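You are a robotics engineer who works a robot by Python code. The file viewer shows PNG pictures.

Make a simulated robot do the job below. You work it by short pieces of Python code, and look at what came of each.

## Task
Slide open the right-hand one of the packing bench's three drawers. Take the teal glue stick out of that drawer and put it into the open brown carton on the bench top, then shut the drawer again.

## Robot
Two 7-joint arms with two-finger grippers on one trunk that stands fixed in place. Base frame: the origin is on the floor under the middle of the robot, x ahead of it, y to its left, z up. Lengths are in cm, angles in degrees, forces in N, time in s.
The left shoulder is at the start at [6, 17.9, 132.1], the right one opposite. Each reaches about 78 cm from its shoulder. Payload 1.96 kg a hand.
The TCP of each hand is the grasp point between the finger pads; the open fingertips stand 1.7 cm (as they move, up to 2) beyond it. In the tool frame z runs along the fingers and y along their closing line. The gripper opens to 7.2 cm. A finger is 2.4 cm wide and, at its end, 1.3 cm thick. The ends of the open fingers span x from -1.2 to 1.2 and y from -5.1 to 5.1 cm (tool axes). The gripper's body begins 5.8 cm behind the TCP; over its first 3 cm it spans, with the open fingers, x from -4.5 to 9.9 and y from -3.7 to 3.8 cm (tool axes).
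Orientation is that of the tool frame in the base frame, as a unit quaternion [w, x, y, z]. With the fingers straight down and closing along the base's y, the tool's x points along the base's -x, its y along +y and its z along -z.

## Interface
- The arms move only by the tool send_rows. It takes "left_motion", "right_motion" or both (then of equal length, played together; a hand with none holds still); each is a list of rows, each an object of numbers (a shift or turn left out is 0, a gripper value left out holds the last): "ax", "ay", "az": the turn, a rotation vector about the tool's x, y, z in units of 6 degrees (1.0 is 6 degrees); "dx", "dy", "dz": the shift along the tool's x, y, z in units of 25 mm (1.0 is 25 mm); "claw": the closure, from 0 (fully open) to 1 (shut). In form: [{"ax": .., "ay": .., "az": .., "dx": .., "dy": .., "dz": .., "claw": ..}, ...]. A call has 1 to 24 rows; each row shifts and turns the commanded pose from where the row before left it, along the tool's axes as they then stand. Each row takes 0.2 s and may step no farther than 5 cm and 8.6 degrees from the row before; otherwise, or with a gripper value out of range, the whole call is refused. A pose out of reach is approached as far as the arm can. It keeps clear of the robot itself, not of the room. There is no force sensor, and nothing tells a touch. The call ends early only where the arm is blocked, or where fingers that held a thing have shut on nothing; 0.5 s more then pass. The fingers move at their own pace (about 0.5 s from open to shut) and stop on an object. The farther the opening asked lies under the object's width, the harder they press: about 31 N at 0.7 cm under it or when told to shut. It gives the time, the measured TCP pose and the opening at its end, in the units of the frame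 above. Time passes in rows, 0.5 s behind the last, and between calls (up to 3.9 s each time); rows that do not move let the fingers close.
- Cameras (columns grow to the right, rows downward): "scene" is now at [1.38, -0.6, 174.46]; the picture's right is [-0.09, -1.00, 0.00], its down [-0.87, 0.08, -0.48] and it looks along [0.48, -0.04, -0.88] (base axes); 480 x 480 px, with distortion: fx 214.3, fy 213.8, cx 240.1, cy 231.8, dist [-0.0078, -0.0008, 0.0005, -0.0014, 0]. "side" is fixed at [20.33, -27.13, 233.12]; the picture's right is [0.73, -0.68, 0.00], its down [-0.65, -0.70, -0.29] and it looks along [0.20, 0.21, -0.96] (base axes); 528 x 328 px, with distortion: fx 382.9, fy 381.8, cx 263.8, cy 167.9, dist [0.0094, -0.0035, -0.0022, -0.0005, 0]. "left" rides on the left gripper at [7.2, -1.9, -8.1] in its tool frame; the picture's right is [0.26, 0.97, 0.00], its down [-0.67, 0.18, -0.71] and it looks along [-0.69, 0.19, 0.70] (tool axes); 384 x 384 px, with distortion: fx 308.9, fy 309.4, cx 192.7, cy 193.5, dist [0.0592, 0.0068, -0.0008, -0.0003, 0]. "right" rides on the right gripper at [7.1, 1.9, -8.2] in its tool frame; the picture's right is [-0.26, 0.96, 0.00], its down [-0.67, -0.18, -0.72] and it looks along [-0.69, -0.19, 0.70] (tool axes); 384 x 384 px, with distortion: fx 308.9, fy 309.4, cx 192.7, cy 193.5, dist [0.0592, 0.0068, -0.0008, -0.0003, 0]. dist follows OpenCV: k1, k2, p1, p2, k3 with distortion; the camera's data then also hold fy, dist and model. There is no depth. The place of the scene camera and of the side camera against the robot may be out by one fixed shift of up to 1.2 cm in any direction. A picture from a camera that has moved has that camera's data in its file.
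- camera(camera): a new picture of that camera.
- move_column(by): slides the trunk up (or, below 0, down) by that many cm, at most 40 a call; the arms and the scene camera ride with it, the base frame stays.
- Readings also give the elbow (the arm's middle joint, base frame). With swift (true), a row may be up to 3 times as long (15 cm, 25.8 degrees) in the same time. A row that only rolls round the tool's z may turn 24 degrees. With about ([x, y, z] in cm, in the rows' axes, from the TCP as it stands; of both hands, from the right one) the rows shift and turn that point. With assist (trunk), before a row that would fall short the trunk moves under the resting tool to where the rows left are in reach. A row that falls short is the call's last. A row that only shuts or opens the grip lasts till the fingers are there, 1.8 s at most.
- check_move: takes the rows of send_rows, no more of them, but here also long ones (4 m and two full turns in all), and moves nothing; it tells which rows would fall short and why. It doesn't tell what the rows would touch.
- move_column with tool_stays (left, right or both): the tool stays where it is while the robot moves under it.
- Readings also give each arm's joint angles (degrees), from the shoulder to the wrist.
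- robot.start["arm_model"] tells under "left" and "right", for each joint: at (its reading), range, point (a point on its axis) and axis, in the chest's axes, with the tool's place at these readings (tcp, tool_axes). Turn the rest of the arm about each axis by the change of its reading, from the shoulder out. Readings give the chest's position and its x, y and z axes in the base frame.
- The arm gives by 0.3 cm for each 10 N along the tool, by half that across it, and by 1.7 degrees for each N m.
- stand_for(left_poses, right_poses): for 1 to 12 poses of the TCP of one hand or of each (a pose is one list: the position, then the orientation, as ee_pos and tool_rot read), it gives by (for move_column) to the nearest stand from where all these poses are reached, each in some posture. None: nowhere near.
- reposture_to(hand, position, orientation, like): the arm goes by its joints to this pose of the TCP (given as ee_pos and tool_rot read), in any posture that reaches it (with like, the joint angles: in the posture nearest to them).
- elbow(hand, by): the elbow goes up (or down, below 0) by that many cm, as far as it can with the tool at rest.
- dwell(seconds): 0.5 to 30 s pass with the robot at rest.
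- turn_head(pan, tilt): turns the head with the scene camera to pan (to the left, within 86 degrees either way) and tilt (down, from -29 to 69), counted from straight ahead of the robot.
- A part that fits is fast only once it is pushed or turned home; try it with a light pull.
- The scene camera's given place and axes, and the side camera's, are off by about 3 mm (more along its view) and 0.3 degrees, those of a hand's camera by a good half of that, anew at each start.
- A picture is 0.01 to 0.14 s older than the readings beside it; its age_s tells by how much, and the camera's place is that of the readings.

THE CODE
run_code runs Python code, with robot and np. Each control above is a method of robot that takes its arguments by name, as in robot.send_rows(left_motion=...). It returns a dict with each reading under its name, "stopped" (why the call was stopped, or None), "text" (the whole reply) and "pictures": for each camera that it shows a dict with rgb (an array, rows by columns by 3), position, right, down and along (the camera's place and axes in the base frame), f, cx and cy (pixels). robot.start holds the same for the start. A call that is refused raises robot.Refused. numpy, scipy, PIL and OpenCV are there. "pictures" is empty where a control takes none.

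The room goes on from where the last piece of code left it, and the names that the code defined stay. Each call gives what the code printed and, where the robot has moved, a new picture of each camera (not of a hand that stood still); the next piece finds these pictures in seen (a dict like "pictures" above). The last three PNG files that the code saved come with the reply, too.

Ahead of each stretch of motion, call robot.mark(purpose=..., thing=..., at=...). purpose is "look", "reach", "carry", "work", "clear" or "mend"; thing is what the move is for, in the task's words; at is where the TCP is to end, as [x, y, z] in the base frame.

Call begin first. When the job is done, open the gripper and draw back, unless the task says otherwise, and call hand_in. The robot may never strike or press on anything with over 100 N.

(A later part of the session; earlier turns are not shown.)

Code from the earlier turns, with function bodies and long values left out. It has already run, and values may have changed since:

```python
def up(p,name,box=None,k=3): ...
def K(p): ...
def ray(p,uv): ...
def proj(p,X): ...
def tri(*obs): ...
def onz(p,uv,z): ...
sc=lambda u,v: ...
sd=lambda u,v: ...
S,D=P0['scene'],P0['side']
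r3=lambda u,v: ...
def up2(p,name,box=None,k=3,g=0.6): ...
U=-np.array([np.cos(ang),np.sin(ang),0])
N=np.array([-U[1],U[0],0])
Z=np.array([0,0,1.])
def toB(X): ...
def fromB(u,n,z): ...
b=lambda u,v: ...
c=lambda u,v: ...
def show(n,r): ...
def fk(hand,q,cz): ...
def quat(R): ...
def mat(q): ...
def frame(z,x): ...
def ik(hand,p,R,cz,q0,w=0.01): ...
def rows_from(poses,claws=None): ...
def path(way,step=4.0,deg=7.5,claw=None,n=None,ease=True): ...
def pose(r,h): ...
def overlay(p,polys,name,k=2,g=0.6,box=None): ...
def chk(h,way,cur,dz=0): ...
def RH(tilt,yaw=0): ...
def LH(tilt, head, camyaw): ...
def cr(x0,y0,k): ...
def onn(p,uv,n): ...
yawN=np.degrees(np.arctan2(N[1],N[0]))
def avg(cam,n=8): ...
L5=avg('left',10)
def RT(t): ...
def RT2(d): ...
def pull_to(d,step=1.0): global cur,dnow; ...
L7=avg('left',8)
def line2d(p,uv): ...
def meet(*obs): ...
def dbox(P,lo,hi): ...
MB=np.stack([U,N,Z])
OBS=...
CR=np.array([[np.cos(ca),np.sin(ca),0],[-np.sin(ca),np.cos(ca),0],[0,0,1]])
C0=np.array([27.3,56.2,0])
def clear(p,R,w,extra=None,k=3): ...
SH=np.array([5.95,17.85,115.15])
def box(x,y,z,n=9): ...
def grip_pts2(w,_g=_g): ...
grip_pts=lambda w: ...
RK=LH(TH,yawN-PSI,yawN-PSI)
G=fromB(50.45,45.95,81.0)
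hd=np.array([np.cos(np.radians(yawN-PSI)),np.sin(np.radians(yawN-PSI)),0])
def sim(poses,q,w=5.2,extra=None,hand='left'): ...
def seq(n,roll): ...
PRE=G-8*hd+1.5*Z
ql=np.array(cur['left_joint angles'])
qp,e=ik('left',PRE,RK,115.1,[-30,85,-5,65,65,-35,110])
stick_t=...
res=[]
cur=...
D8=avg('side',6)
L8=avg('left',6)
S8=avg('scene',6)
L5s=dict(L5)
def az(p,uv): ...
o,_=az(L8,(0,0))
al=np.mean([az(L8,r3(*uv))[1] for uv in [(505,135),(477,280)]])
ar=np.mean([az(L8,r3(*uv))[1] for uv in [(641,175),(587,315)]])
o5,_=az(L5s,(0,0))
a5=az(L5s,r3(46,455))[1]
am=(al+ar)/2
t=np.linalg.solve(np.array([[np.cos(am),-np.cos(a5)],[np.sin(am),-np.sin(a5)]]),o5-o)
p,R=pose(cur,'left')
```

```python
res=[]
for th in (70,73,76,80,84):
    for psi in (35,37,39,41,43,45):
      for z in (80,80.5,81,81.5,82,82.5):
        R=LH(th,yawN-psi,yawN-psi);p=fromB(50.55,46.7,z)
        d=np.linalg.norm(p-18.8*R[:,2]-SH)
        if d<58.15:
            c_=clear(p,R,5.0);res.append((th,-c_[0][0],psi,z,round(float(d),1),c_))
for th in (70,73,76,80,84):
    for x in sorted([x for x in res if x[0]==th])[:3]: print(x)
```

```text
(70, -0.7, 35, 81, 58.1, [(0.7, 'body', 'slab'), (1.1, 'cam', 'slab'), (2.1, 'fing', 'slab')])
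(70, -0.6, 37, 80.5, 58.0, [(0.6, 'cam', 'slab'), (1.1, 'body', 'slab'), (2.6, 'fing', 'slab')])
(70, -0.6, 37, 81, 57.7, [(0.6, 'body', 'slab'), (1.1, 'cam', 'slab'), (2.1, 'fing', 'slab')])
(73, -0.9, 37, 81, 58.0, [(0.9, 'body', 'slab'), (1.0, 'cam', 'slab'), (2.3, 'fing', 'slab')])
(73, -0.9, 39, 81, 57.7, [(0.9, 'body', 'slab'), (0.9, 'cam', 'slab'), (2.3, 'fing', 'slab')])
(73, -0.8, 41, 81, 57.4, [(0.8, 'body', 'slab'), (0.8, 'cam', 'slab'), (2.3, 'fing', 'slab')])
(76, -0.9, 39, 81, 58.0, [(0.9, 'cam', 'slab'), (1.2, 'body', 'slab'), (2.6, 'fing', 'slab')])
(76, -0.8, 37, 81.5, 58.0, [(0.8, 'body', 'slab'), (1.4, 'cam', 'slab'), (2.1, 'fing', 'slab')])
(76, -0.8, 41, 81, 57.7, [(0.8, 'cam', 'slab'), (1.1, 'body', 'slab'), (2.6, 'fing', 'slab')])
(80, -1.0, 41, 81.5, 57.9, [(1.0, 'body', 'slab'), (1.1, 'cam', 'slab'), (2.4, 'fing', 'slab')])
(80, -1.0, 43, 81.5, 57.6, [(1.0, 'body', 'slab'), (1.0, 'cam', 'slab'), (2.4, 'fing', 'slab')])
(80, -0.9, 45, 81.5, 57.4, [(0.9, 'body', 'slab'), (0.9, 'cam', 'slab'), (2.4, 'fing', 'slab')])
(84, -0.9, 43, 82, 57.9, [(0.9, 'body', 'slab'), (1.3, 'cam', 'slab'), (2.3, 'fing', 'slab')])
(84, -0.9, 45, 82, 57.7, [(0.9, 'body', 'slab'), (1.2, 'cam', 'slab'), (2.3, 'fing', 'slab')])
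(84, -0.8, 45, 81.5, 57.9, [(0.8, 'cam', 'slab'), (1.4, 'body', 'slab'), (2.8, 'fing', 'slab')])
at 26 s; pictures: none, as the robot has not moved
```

```python
Rprev,Pprev=RK,PRE
PSI=39;TH=74
RK=LH(TH,yawN-PSI,yawN-PSI);G=fromB(50.55,46.7,81.05)
hd=np.array([np.cos(np.radians(yawN-PSI)),np.sin(np.radians(yawN-PSI)),0])
G1=G-2.6*hd
rows,ps=path([(Pprev,Rprev),(G1,RK)],step=1.3,deg=2)
for x in rows: x['claw']=0.28
t=robot.check_move(left_motion=rows+rows_from([(G1,RK),(G+0.3*hd,RK)]))['text'];print(t,[clear(p_,R_,7.2,None,1) for p_,R_ in ps])
if t.startswith('every'):
    robot.mark(purpose='reach',thing='teal glue stick',at=[float(x) for x in G])
    cur=robot.send_rows(left_motion=rows);print(cur['stopped'],cur['text'],toB(cur['left_ee_pos']),toB(G1))
    D9=avg('side',6);L9=avg('left',6)
    up2(D9,'b.png',(250,135,350,215),12,0.5)
    overlay(L9,[[fromB(u,45.35,z) for u in np.arange(42,50,.5)] for z in (86,89.4)]+[[fromB(50.55+1.25*np.cos(a),46.7+1.25*np.sin(a),z) for a in np.linspace(0,6.283,30)] for z in (74.6,80.8)],'a.png',3,0.5)
```

```text
every row is in reach [[(3.3, 'fing', 'slab')], [(3.2, 'fing', 'slab')], [(3.1, 'fing', 'slab')], [(3.0, 'fing', 'slab')], [(2.9, 'fing', 'slab')], [(2.7, 'body', 'slab')], [(2.3, 'body', 'slab')]]
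None clock: 27.7
left_ee_pos: [66.22, -2.41, 80.99]
left_tool_rot: [-0.036, 0.798, 0.048, 0.599]
left_width: 5.19
left_joint angles: [-29.2, 93.1, -2.2, 51.6, 50.2, -46.2, 154.2]
left_elbow: [29.47, 4.99, 110.48]
right_ee_pos: [31.27, -20.72, 79.64]
right_tool_rot: [0.277, 0.385, 0.755, 0.453]
right_width: 0.0
right_joint angles: [9.9, 84.4, -19.1, 129.5, -47.6, -100.7, 74.8]
right_elbow: [32.75, -23.77, 114.61]
left joints allow a turn about the tool's z of: [330.0, -50.0]
trunk travel left (down, up): [-69.6, 29.4]
chest position: [0.28, 0.1, 114.97]
chest axes: [[1.0, 0.0, -0.002], [0.0, 1.0, -0.0001], [0.002, 0.0001, 1.0]]
head pan, tilt: [-5.3, 61.2] [48.97 44.64 80.99] [48.91 44.68 81.05]
at 28 s; pictures: scene, left, side, b.png, a.png
```

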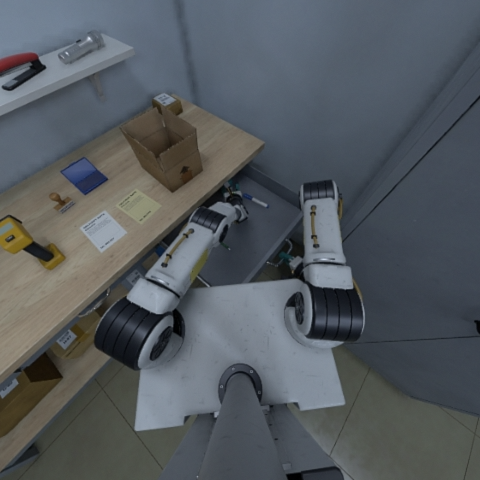

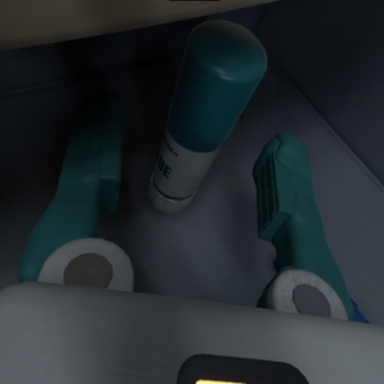

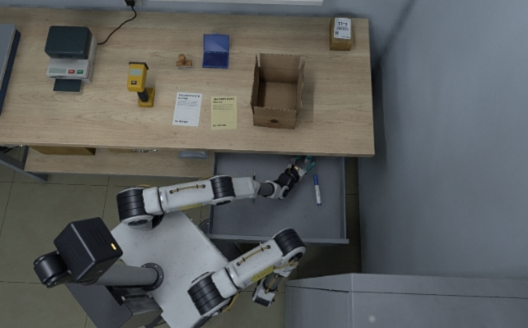

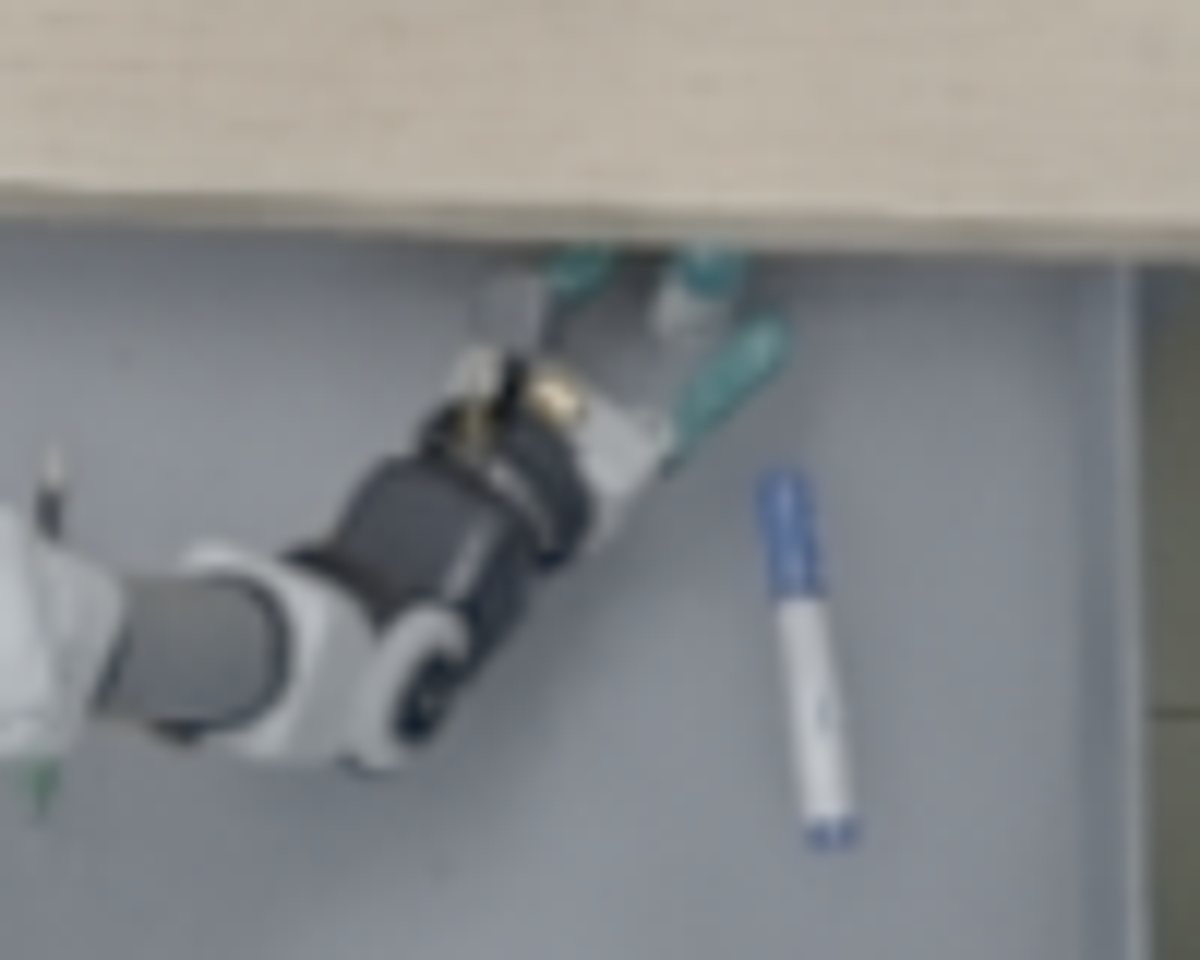

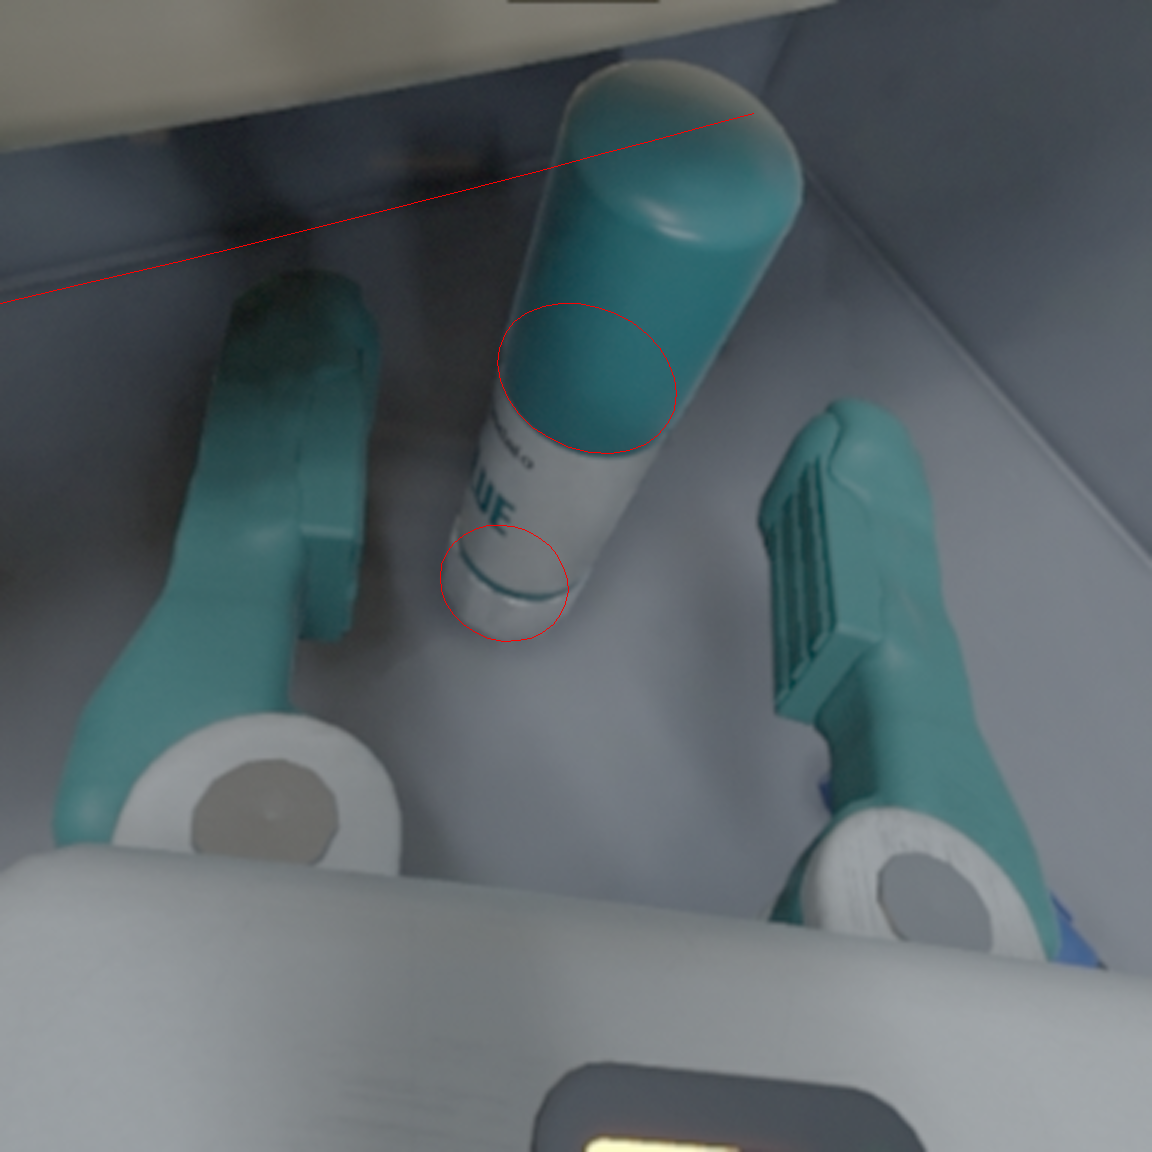

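```python
print('edge',meet((L5,r3(10,601)),(L9,r3(400,85))))
oo,d=ray(L9,r3(685,150));print('top z',oo[2]+d[2]*np.linalg.norm((G-oo)[:2])/np.linalg.norm(d[:2]))
G=fromB(50.6,46.78,81.1)
rows,ps=path([(G1,RK),(G,RK)],step=1.2)
robot.mark(purpose='reach',thing='teal glue stick',at=[float(x) for x in G])
cur=robot.send_rows(left_motion=rows+[{'claw':0.45},{'claw':0.62},{'claw':0.9}]);print(cur['stopped'],cur['text'],toB(cur['left_ee_pos']))
L10=avg('left',4);up2(L10,'a.png',None,3,0.5)
```

```text
edge (array([47.3 , 85.15]), [0.0, 0.0])
top z 84.3538427384925
None clock: 31.0
left_ee_pos: [68.73, -1.97, 81.03]
left_tool_rot: [-0.034, 0.798, 0.046, 0.6]
left_width: 1.56
left_joint angles: [-26.7, 99.1, -1.3, 38.4, 52.8, -41.0, 147.0]
left_elbow: [29.1, 6.33, 107.19]
right_ee_pos: [31.27, -20.72, 79.64]
right_tool_rot: [0.277, 0.385, 0.755, 0.453]
right_width: 0.0
right_joint angles: [9.9, 84.4, -19.1, 129.5, -47.6, -100.7, 74.8]
right_elbow: [32.75, -23.77, 114.61]
left joints allow a turn about the tool's z of: [320.0, -30.0]
trunk travel left (down, up): [-69.6, 29.4]
chest position: [0.28, 0.1, 114.97]
chest axes: [[1.0, 0.0, -0.002], [0.0, 1.0, -0.0001], [0.002, 0.0001, 1.0]]
head pan, tilt: [-5.3, 61.2] [50.46 46.71 81.03]
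at 31 s; pictures: scene, left, side, a.png
```

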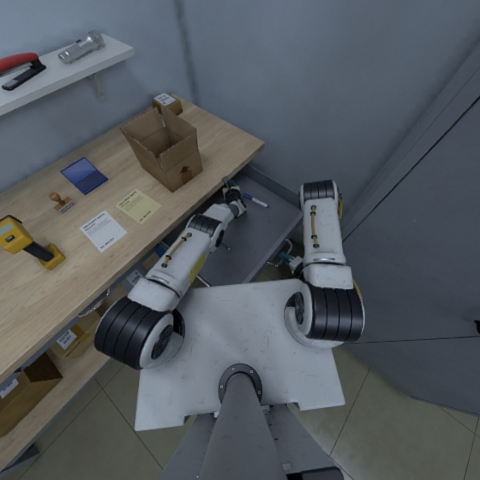

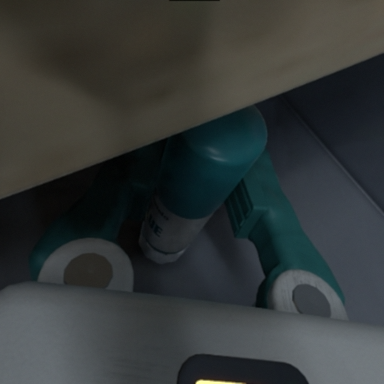

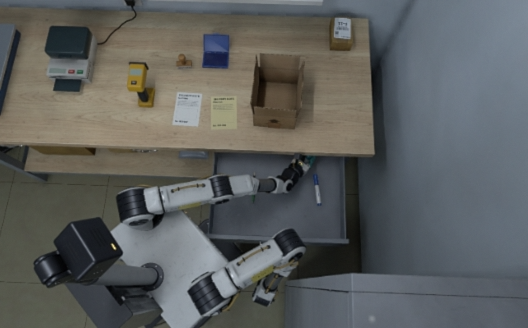

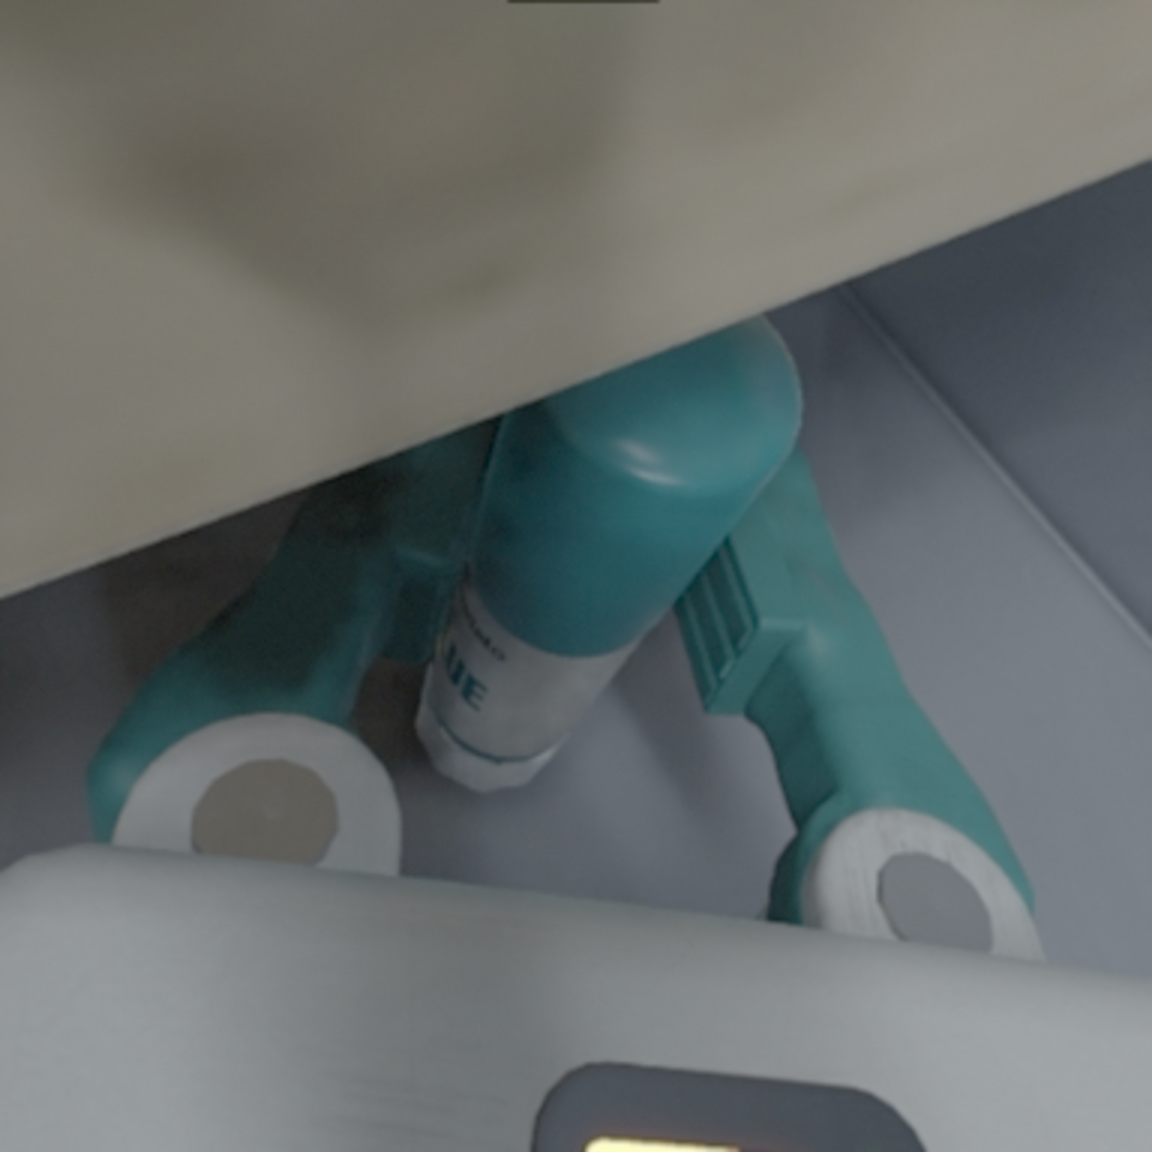

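```python
print('edge',meet((L5,r3(10,601)),(L9,r3(400,85)),(L10,r3(500,413))))
stick_t=(np.array([fromB(50.6+1.3*np.cos(a),46.75+1.3*np.sin(a),z) for a in np.arange(0,6.28,.5) for z in (74.6,77,80,82,84.5)])-G)@RK
EX={'stick':stick_t}
def atW(wz,tilt,head=8,wy=20.4,reach=58.1,cy=0):
    R_=LH(tilt,head,head+cy);W=np.array([0,wy,wz]);W[0]=SH[0]+np.sqrt(reach**2-np.sum((W-SH)[1:]**2));return W+18.8*R_[:,2],R_
h0=yawN-PSI
out=[(G,RK),(G-0.5*hd-0.3*N+0.45*Z,RK),(G-1.6*hd-1.0*N+0.8*Z,RK),(G-3.2*hd-2.0*N+1.7*Z,RK),(G-4.6*hd-2.3*N+4.2*Z,RK)]
TOP=atW(130,50,reach=56.8)
way=[out[-1],(fromB(44.5,41.5,98),LH(71,h0,h0)),(fromB(40.5,46,113),LH(65,h0,h0)),(fromB(38.5,54,119.5),LH(59,8,8)),(fromB(37.5,62,120),LH(53,8,8)),TOP]
_,ps=path(way,step=4.0,ease=False)
ps=out+ps[1:]
print(len(ps))
q=sim(ps,cur['left_joint angles'],1.6,EX)
down=[atW(128,48,reach=57.2),atW(125.5,45,reach=57.6),atW(123,42,reach=57.9),atW(120.5,39),atW(118,36),atW(115.5,33),atW(113.4,31)]
q=sim(down,q,1.6,EX)
print(robot.check_move(left_motion=rows_from(ps+[down[2],down[4],down[6]]))['text'])
```

```text
edge (array([46.13, 85.82]), [0.15, 0.26, 0.13])
19
[50.6, 46.8, 81.1] [-26.0, 102.0, -1.0, 35.0, 54.0, -40.0, 145.0] 0.0 el [16.0, 25.0, 106.0] [(0.0, 'stick', 'floor'), (0.8, 'body', 'slab')]
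[50.3, 46.1, 81.6] [-27.0, 98.0, -1.0, 41.0, 52.0, -42.0, 148.0] 0.0 el [17.0, 25.0, 108.0] [(0.5, 'stick', 'floor'), (0.8, 'body', 'slab')]
[49.6, 44.5, 81.9] [-29.0, 94.0, -1.0, 49.0, 51.0, -45.0, 152.0] 0.0 el [17.0, 24.0, 110.0] [(0.7, 'stick', 'slab'), (0.8, 'stick', 'floor')]
[48.6, 42.3, 82.8] [-31.0, 88.0, -1.0, 59.0, 50.0, -50.0, 155.0] 0.0 el [18.0, 23.0, 113.0] [(1.7, 'stick', 'floor'), (1.8, 'stick', 'slab')]
[47.7, 40.9, 85.3] [-32.0, 81.0, -1.0, 70.0, 50.0, -52.0, 158.0] 0.0 el [18.0, 23.0, 116.0] [(1.3, 'fing', 'slab'), (3.2, 'stick', 'slab')]
[46.7, 40.8, 89.1] [-32.0, 72.0, -0.0, 80.0, 49.0, -52.0, 158.0] 0.0 el [18.0, 23.0, 120.0] [(1.4, 'fing', 'slab'), (3.3, 'stick', 'slab')]
[45.7, 40.9, 92.9] [-32.0, 63.0, -0.0, 88.0, 49.0, -50.0, 158.0] 0.0 el [17.0, 23.0, 124.0] [(2.6, 'fing', 'slab'), (3.3, 'stick', 'slab')]
[44.8, 41.3, 96.7] [-31.0, 55.0, -1.0, 94.0, 50.0, -48.0, 156.0] 0.0 el [15.0, 23.0, 128.0] [(3.1, 'stick', 'slab'), (5.7, 'fing', 'slab')]
[44.0, 42.0, 100.4] [-30.0, 48.0, -1.0, 98.0, 51.0, -44.0, 153.0] 0.0 el [13.0, 23.0, 131.0] [(5.1, 'stick', 'slab'), (9.3, 'fing', 'slab')]
[43.2, 42.9, 104.3] [-29.0, 40.0, -2.0, 101.0, 54.0, -39.0, 148.0] 0.0 el [11.0, 22.0, 134.0] [(8.5, 'fing', 'cF'), (8.5, 'stick', 'slab')]
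[42.2, 44.0, 108.1] [-28.0, 34.0, -3.0, 103.0, 59.0, -34.0, 142.0] 0.0 el [9.0, 22.0, 136.0] [(7.5, 'fing', 'cF'), (8.2, 'fing', 'cR')]
[41.1, 45.3, 111.5] [-27.0, 28.0, -5.0, 104.0, 65.0, -29.0, 134.0] 0.0 el [7.0, 22.0, 137.0] [(7.0, 'fing', 'cF'), (7.8, 'fing', 'cR')]
[40.0, 47.0, 114.5] [-26.0, 24.0, -6.0, 103.0, 75.0, -23.0, 122.0] 0.0 el [5.0, 22.0, 139.0] [(6.8, 'fing', 'cF'), (7.4, 'stick', 'cF')]
[39.2, 49.9, 117.5] [-19.0, 22.0, -3.0, 98.0, 93.0, -20.0, 99.0] 0.0 el [4.0, 23.0, 139.0] [(5.4, 'stick', 'cF'), (7.3, 'stick', 'cR')]
[38.6, 53.4, 119.4] [-8.0, 24.0, 5.0, 91.0, 112.0, -20.0, 76.0] 0.0 el [3.0, 25.0, 139.0] [(4.5, 'stick', 'cF'), (6.7, 'stick', 'cR')]
[38.0, 57.0, 119.8] [3.0, 28.0, 14.0, 83.0, 124.0, -22.0, 58.0] 0.0 el [3.0, 28.0, 138.0] [(4.6, 'stick', 'cF'), (7.0, 'stick', 'cR')]
[37.6, 61.0, 120.0] [12.0, 34.0, 23.0, 73.0, 133.0, -28.0, 42.0] 0.0 el [3.0, 31.0, 136.0] [(5.8, 'stick', 'cF'), (7.8, 'stick', 'cR')]
[37.5, 64.8, 119.5] [15.0, 43.0, 27.0, 60.0, 137.0, -33.0, 32.0] 0.0 el [4.0, 34.0, 133.0] [(7.6, 'stick', 'cF'), (7.9, 'stick', 'cR')]
[37.8, 68.5, 117.9] [15.0, 54.0, 30.0, 44.0, 139.0, -39.0, 22.0] 0.0 el [5.0, 36.0, 129.0] [(7.2, 'stick', 'cR'), (7.4, 'stick', 'cL')]
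[38.2, 68.8, 115.4] [14.0, 58.0, 30.0, 40.0, 139.0, -40.0, 21.0] 0.0 el [6.0, 37.0, 127.0] [(5.7, 'fing', 'cR'), (6.3, 'stick', 'cR')]
[38.5, 68.9, 112.2] [12.0, 62.0, 30.0, 37.0, 139.0, -42.0, 20.0] 0.0 el [7.0, 37.0, 125.0] [(3.8, 'fing', 'cR'), (4.5, 'fing', 'cB')]
[38.6, 68.8, 109.0] [12.0, 67.0, 30.0, 34.0, 140.0, -43.0, 19.0] 0.0 el [8.0, 38.0, 123.0] [(2.6, 'fing', 'cR'), (3.7, 'fing', 'cB')]
[38.4, 68.6, 105.9] [11.0, 70.0, 30.0, 31.0, 140.0, -45.0, 18.0] 0.0 el [8.0, 38.0, 122.0] [(2.7, 'fing', 'cR'), (2.9, 'box', 'cL')]
[38.1, 68.1, 102.8] [11.0, 73.0, 30.0, 31.0, 140.0, -45.0, 18.0] 0.0 el [8.0, 38.0, 120.0] [(1.7, 'box', 'cL'), (2.1, 'box', 'cF')]
[37.7, 67.5, 99.7] [11.0, 75.0, 30.0, 31.0, 141.0, -46.0, 17.0] 0.0 el [9.0, 38.0, 119.0] [(1.5, 'box', 'cL'), (1.6, 'box', 'cF')]
[37.3, 67.0, 97.3] [11.0, 77.0, 30.0, 31.0, 141.0, -46.0, 17.0] 0.0 el [9.0, 38.0, 118.0] [(1.3, 'box', 'cF'), (1.3, 'box', 'cL')]
every row is in reach
at 31 s; pictures: scene, side
```

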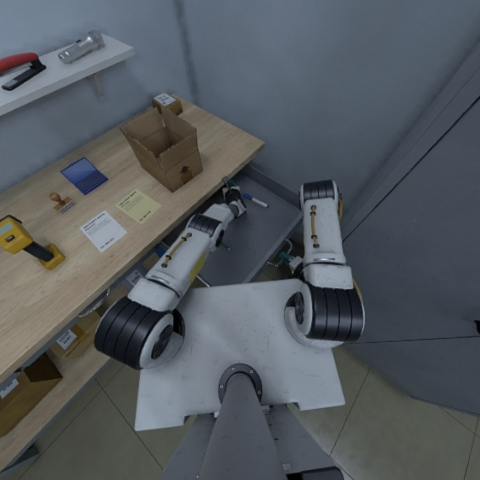

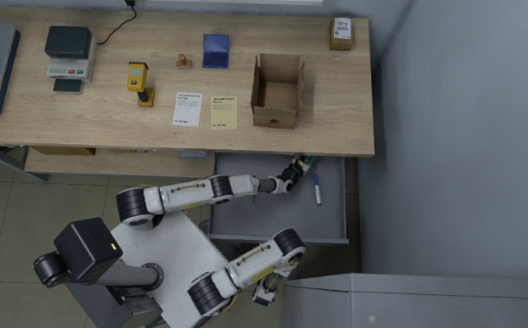

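```python
out=[(G,RK),(G-0.5*hd-0.3*N+0.4*Z,RK),(G-1.6*hd-1.0*N+0.7*Z,RK),(G-3.2*hd-2.2*N+1.4*Z,RK),(G-4.8*hd-3.0*N+3.8*Z,RK)]
way=[out[-1],(fromB(44.5,41,98),LH(71,h0,h0)),(fromB(40.5,46,113),LH(65,h0,h0)),(fromB(38.5,54,119.5),LH(59,8,8)),(fromB(37.5,62,120),LH(53,8,8)),TOP]
_,ps=path(way,step=4.0,ease=False)
ps=out+ps[1:]+[down[0]]
rows=rows_from(ps)
t=robot.check_move(left_motion=rows)['text'];print(t,len(rows))
if t.startswith('every'):
    robot.mark(purpose='carry',thing='teal glue stick',at=[float(x) for x in down[0][0]])
    cur=robot.send_rows(left_motion=rows);print(cur['stopped'],cur['text'],toB(cur['left_ee_pos']),toB(down[0][0]))
    D11=avg('side',4);L11=avg('left',4);S11=avg('scene',4)
    def cpt(a,b,z): x=C0+CR.T@np.array([a,b,z]);return fromB(*x)
    cpoly=[[cpt(a,b,z) for a,b in [(0,0),(16.7,0),(16.7,20.4),(0,20.4),(0,0)]] for z in (89.7,100.2,108.6)]
    overlay(D11,cpoly,'b.png',10,0.6,(210,40,330,140))
    up2(L11,'a.png',None,3,0.6)
    overlay(S11,cpoly,'c.png',8,0.6,(90,70,230,210))
```

```text
every row is in reach 19
None clock: 36.1
left_ee_pos: [75.33, 22.21, 115.58]
left_tool_rot: [-0.027, 0.911, 0.064, 0.406]
left_width: 1.56
left_joint angles: [12.5, 55.4, 25.8, 42.7, 144.0, -38.5, 20.4]
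left_elbow: [29.67, 21.65, 128.09]
right_ee_pos: [31.28, -20.72, 79.64]
right_tool_rot: [0.278, 0.384, 0.755, 0.452]
right_width: 0.0
right_joint angles: [10.0, 84.7, -19.0, 129.2, -47.6, -100.8, 74.8]
right_elbow: [32.34, -23.67, 113.93]
left joints allow a turn about the tool's z of: [200.0, -160.0]
trunk travel left (down, up): [-69.6, 29.4]
chest position: [0.21, 0.09, 115.08]
chest axes: [[1.0, 0.0, -0.0024], [0.0, 1.0, -0.0007], [0.0024, 0.0007, 1.0]]
head pan, tilt: [-5.3, 61.2] [ 38.24  68.6  115.58] [ 38.25  68.79 115.42]
at 36 s; pictures: scene, left, side, b.png, a.png, c.png
```

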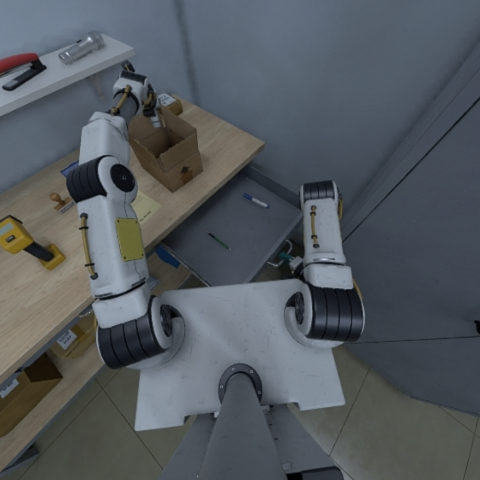

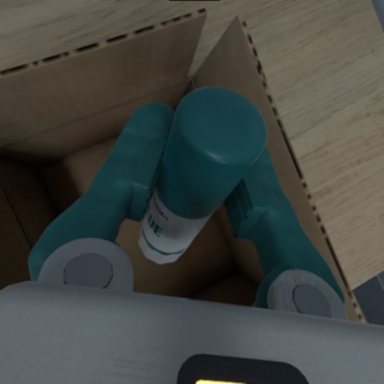

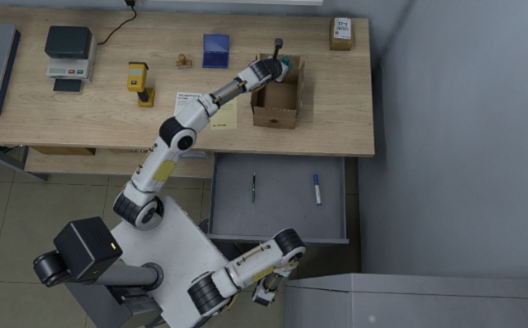

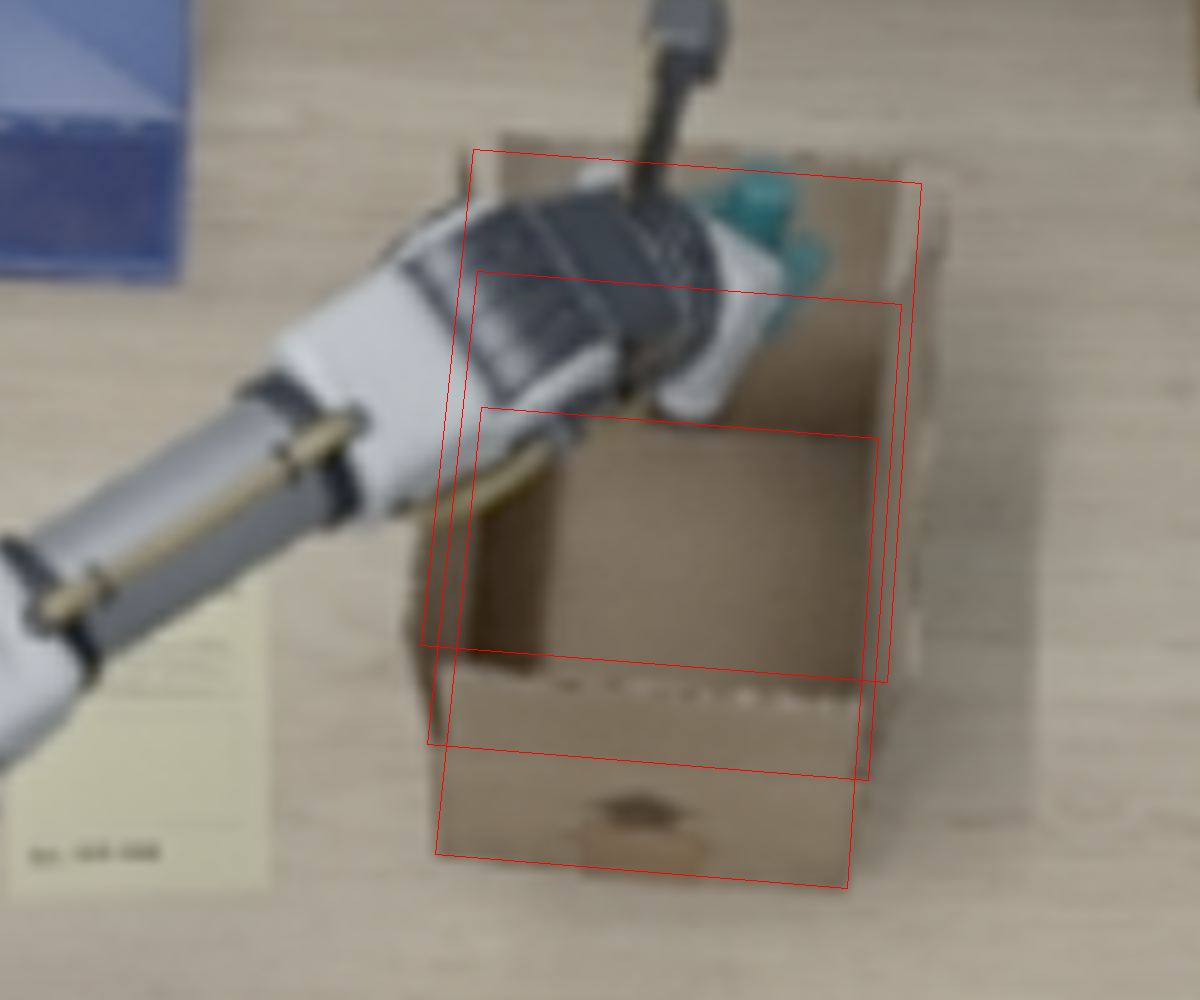

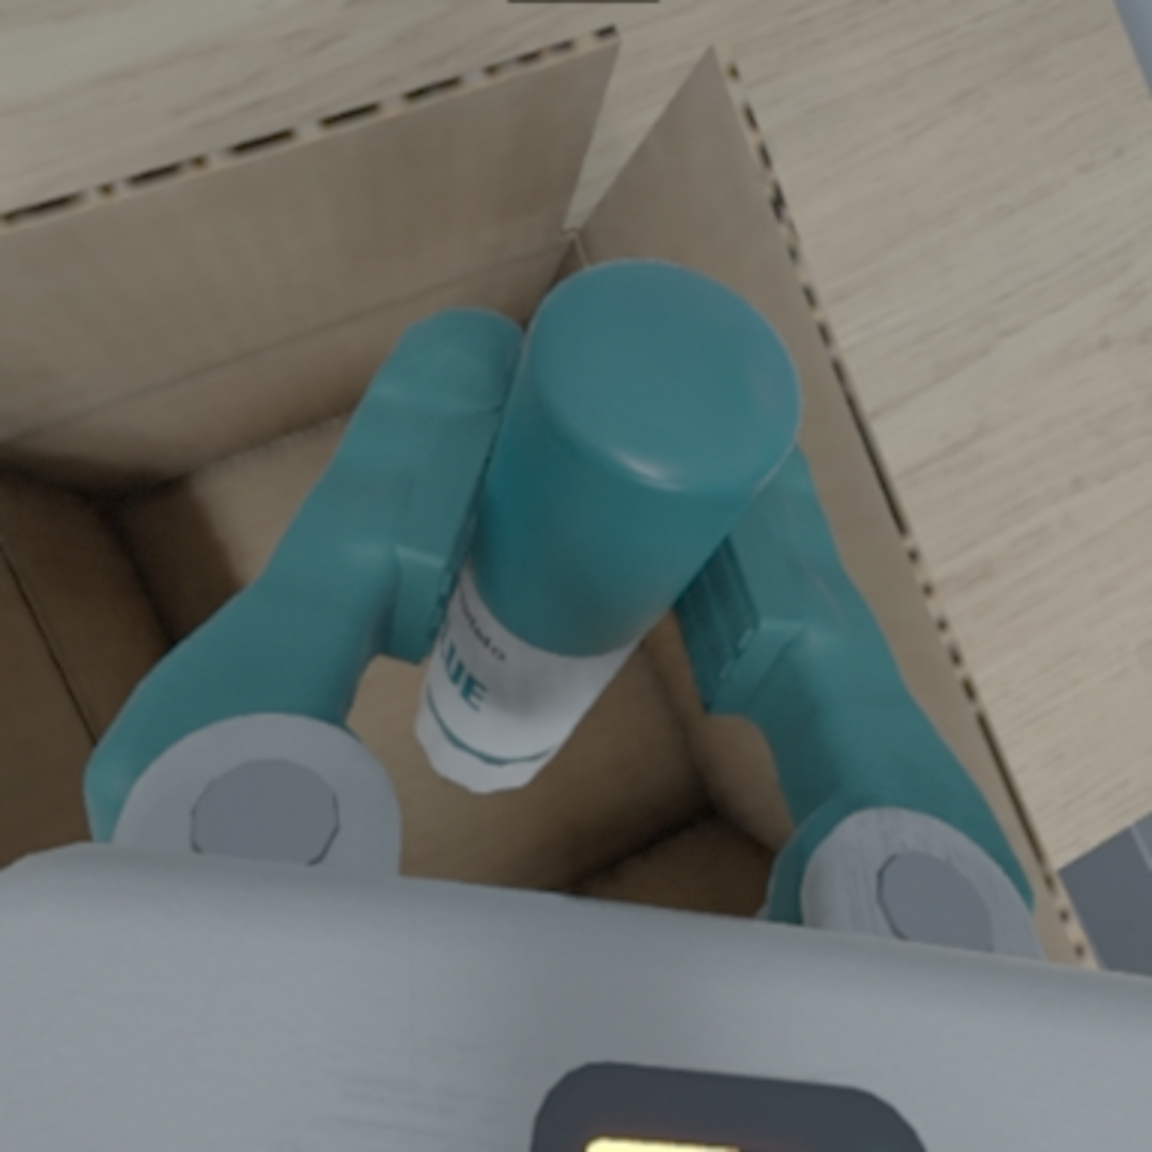

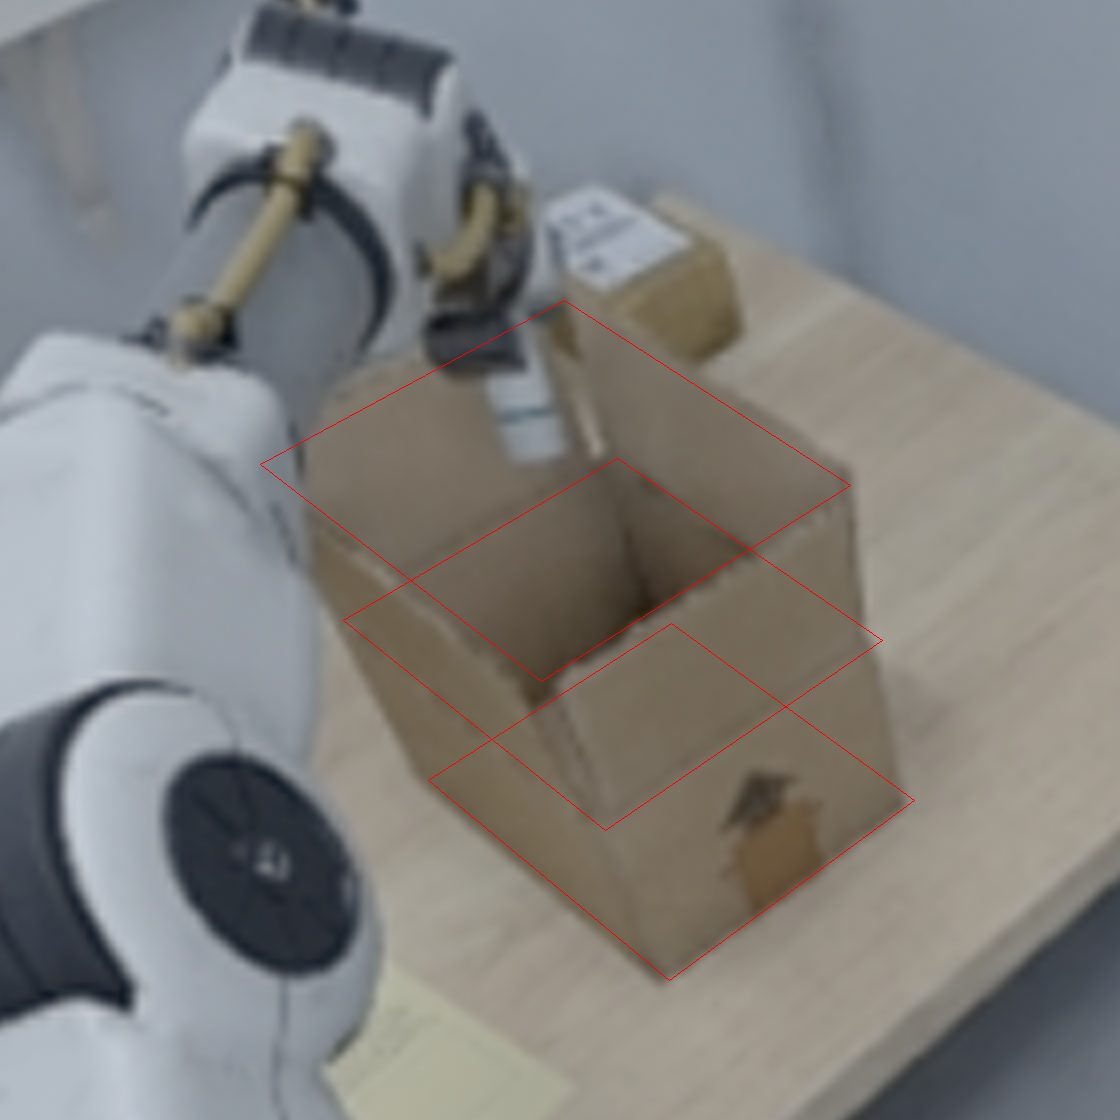

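```python
show('right flap',tri((L11,r3(712,46)),(D,c(835,165)),(S,b(520,160))))
show('back flap',tri((L11,r3(620,38)),(D,c(782,135))))
down[-1]=atW(113.7,31)
ps=down
print([clear(p_,R_,4.0,None,1) for p_,R_ in ps],(ps[-1][0]+stick_t@ps[-1][1].T)[:,2].min())
rows=rows_from(ps)
t=robot.check_move(left_motion=rows)['text'];print(t)
if t.startswith('every'):
    robot.mark(purpose='carry',thing='teal glue stick',at=[float(x) for x in ps[-1][0]])
    cur=robot.send_rows(left_motion=rows);print(cur['stopped'],cur['text'],toB(cur['left_ee_pos']),toB(ps[-1][0]))
    D12=avg('side',4);L12=avg('left',4);S12=avg('scene',4)
    overlay(D12,cpoly,'b.png',10,0.6,(210,40,330,140))
    up2(L12,'a.png',None,2,0.6)
    overlay(S12,cpoly,'c.png',8,0.6,(90,70,230,210))
```

```text
right flap [ 85.66  21.71 109.06] [ 45.97  75.47 109.06] [0.33, 0.27, 0.36]
back flap [ 85.    23.26 109.4 ] [ 44.41  76.11 109.4 ] [0.15, 0.15]
[[(5.1, 'fing', 'cR')], [(2.8, 'fing', 'cR')], [(1.6, 'fing', 'cR')], [(1.8, 'fing', 'cR')], [(1.7, 'box', 'cL')], [(1.5, 'box', 'cL')], [(1.3, 'box', 'cL')]] 91.96610522620914
every row is in reach
None clock: 38.3
left_ee_pos: [73.55, 21.66, 97.66]
left_tool_rot: [-0.017, 0.961, 0.066, 0.266]
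left_width: 1.56
left_joint angles: [11.0, 74.9, 28.3, 34.1, 142.5, -44.8, 17.6]
left_elbow: [32.34, 21.55, 119.34]
right_ee_pos: [31.28, -20.72, 79.64]
right_tool_rot: [0.278, 0.384, 0.755, 0.452]
right_width: 0.0
right_joint angles: [10.1, 84.7, -19.1, 129.2, -47.6, -100.8, 74.8]
right_elbow: [32.34, -23.67, 113.93]
left joints allow a turn about the tool's z of: [190.0, -160.0]
trunk travel left (down, up): [-69.6, 29.4]
chest position: [0.22, 0.09, 115.08]
chest axes: [[1.0, 0.0, -0.0025], [0.0, 1.0, -0.0007], [0.0025, 0.0007, 1.0]]
head pan, tilt: [-5.3, 61.2] [37.36 66.96 97.66] [37.31 67.03 97.59]
at 38 s; pictures: scene, left, side, b.png, a.png, c.png
```

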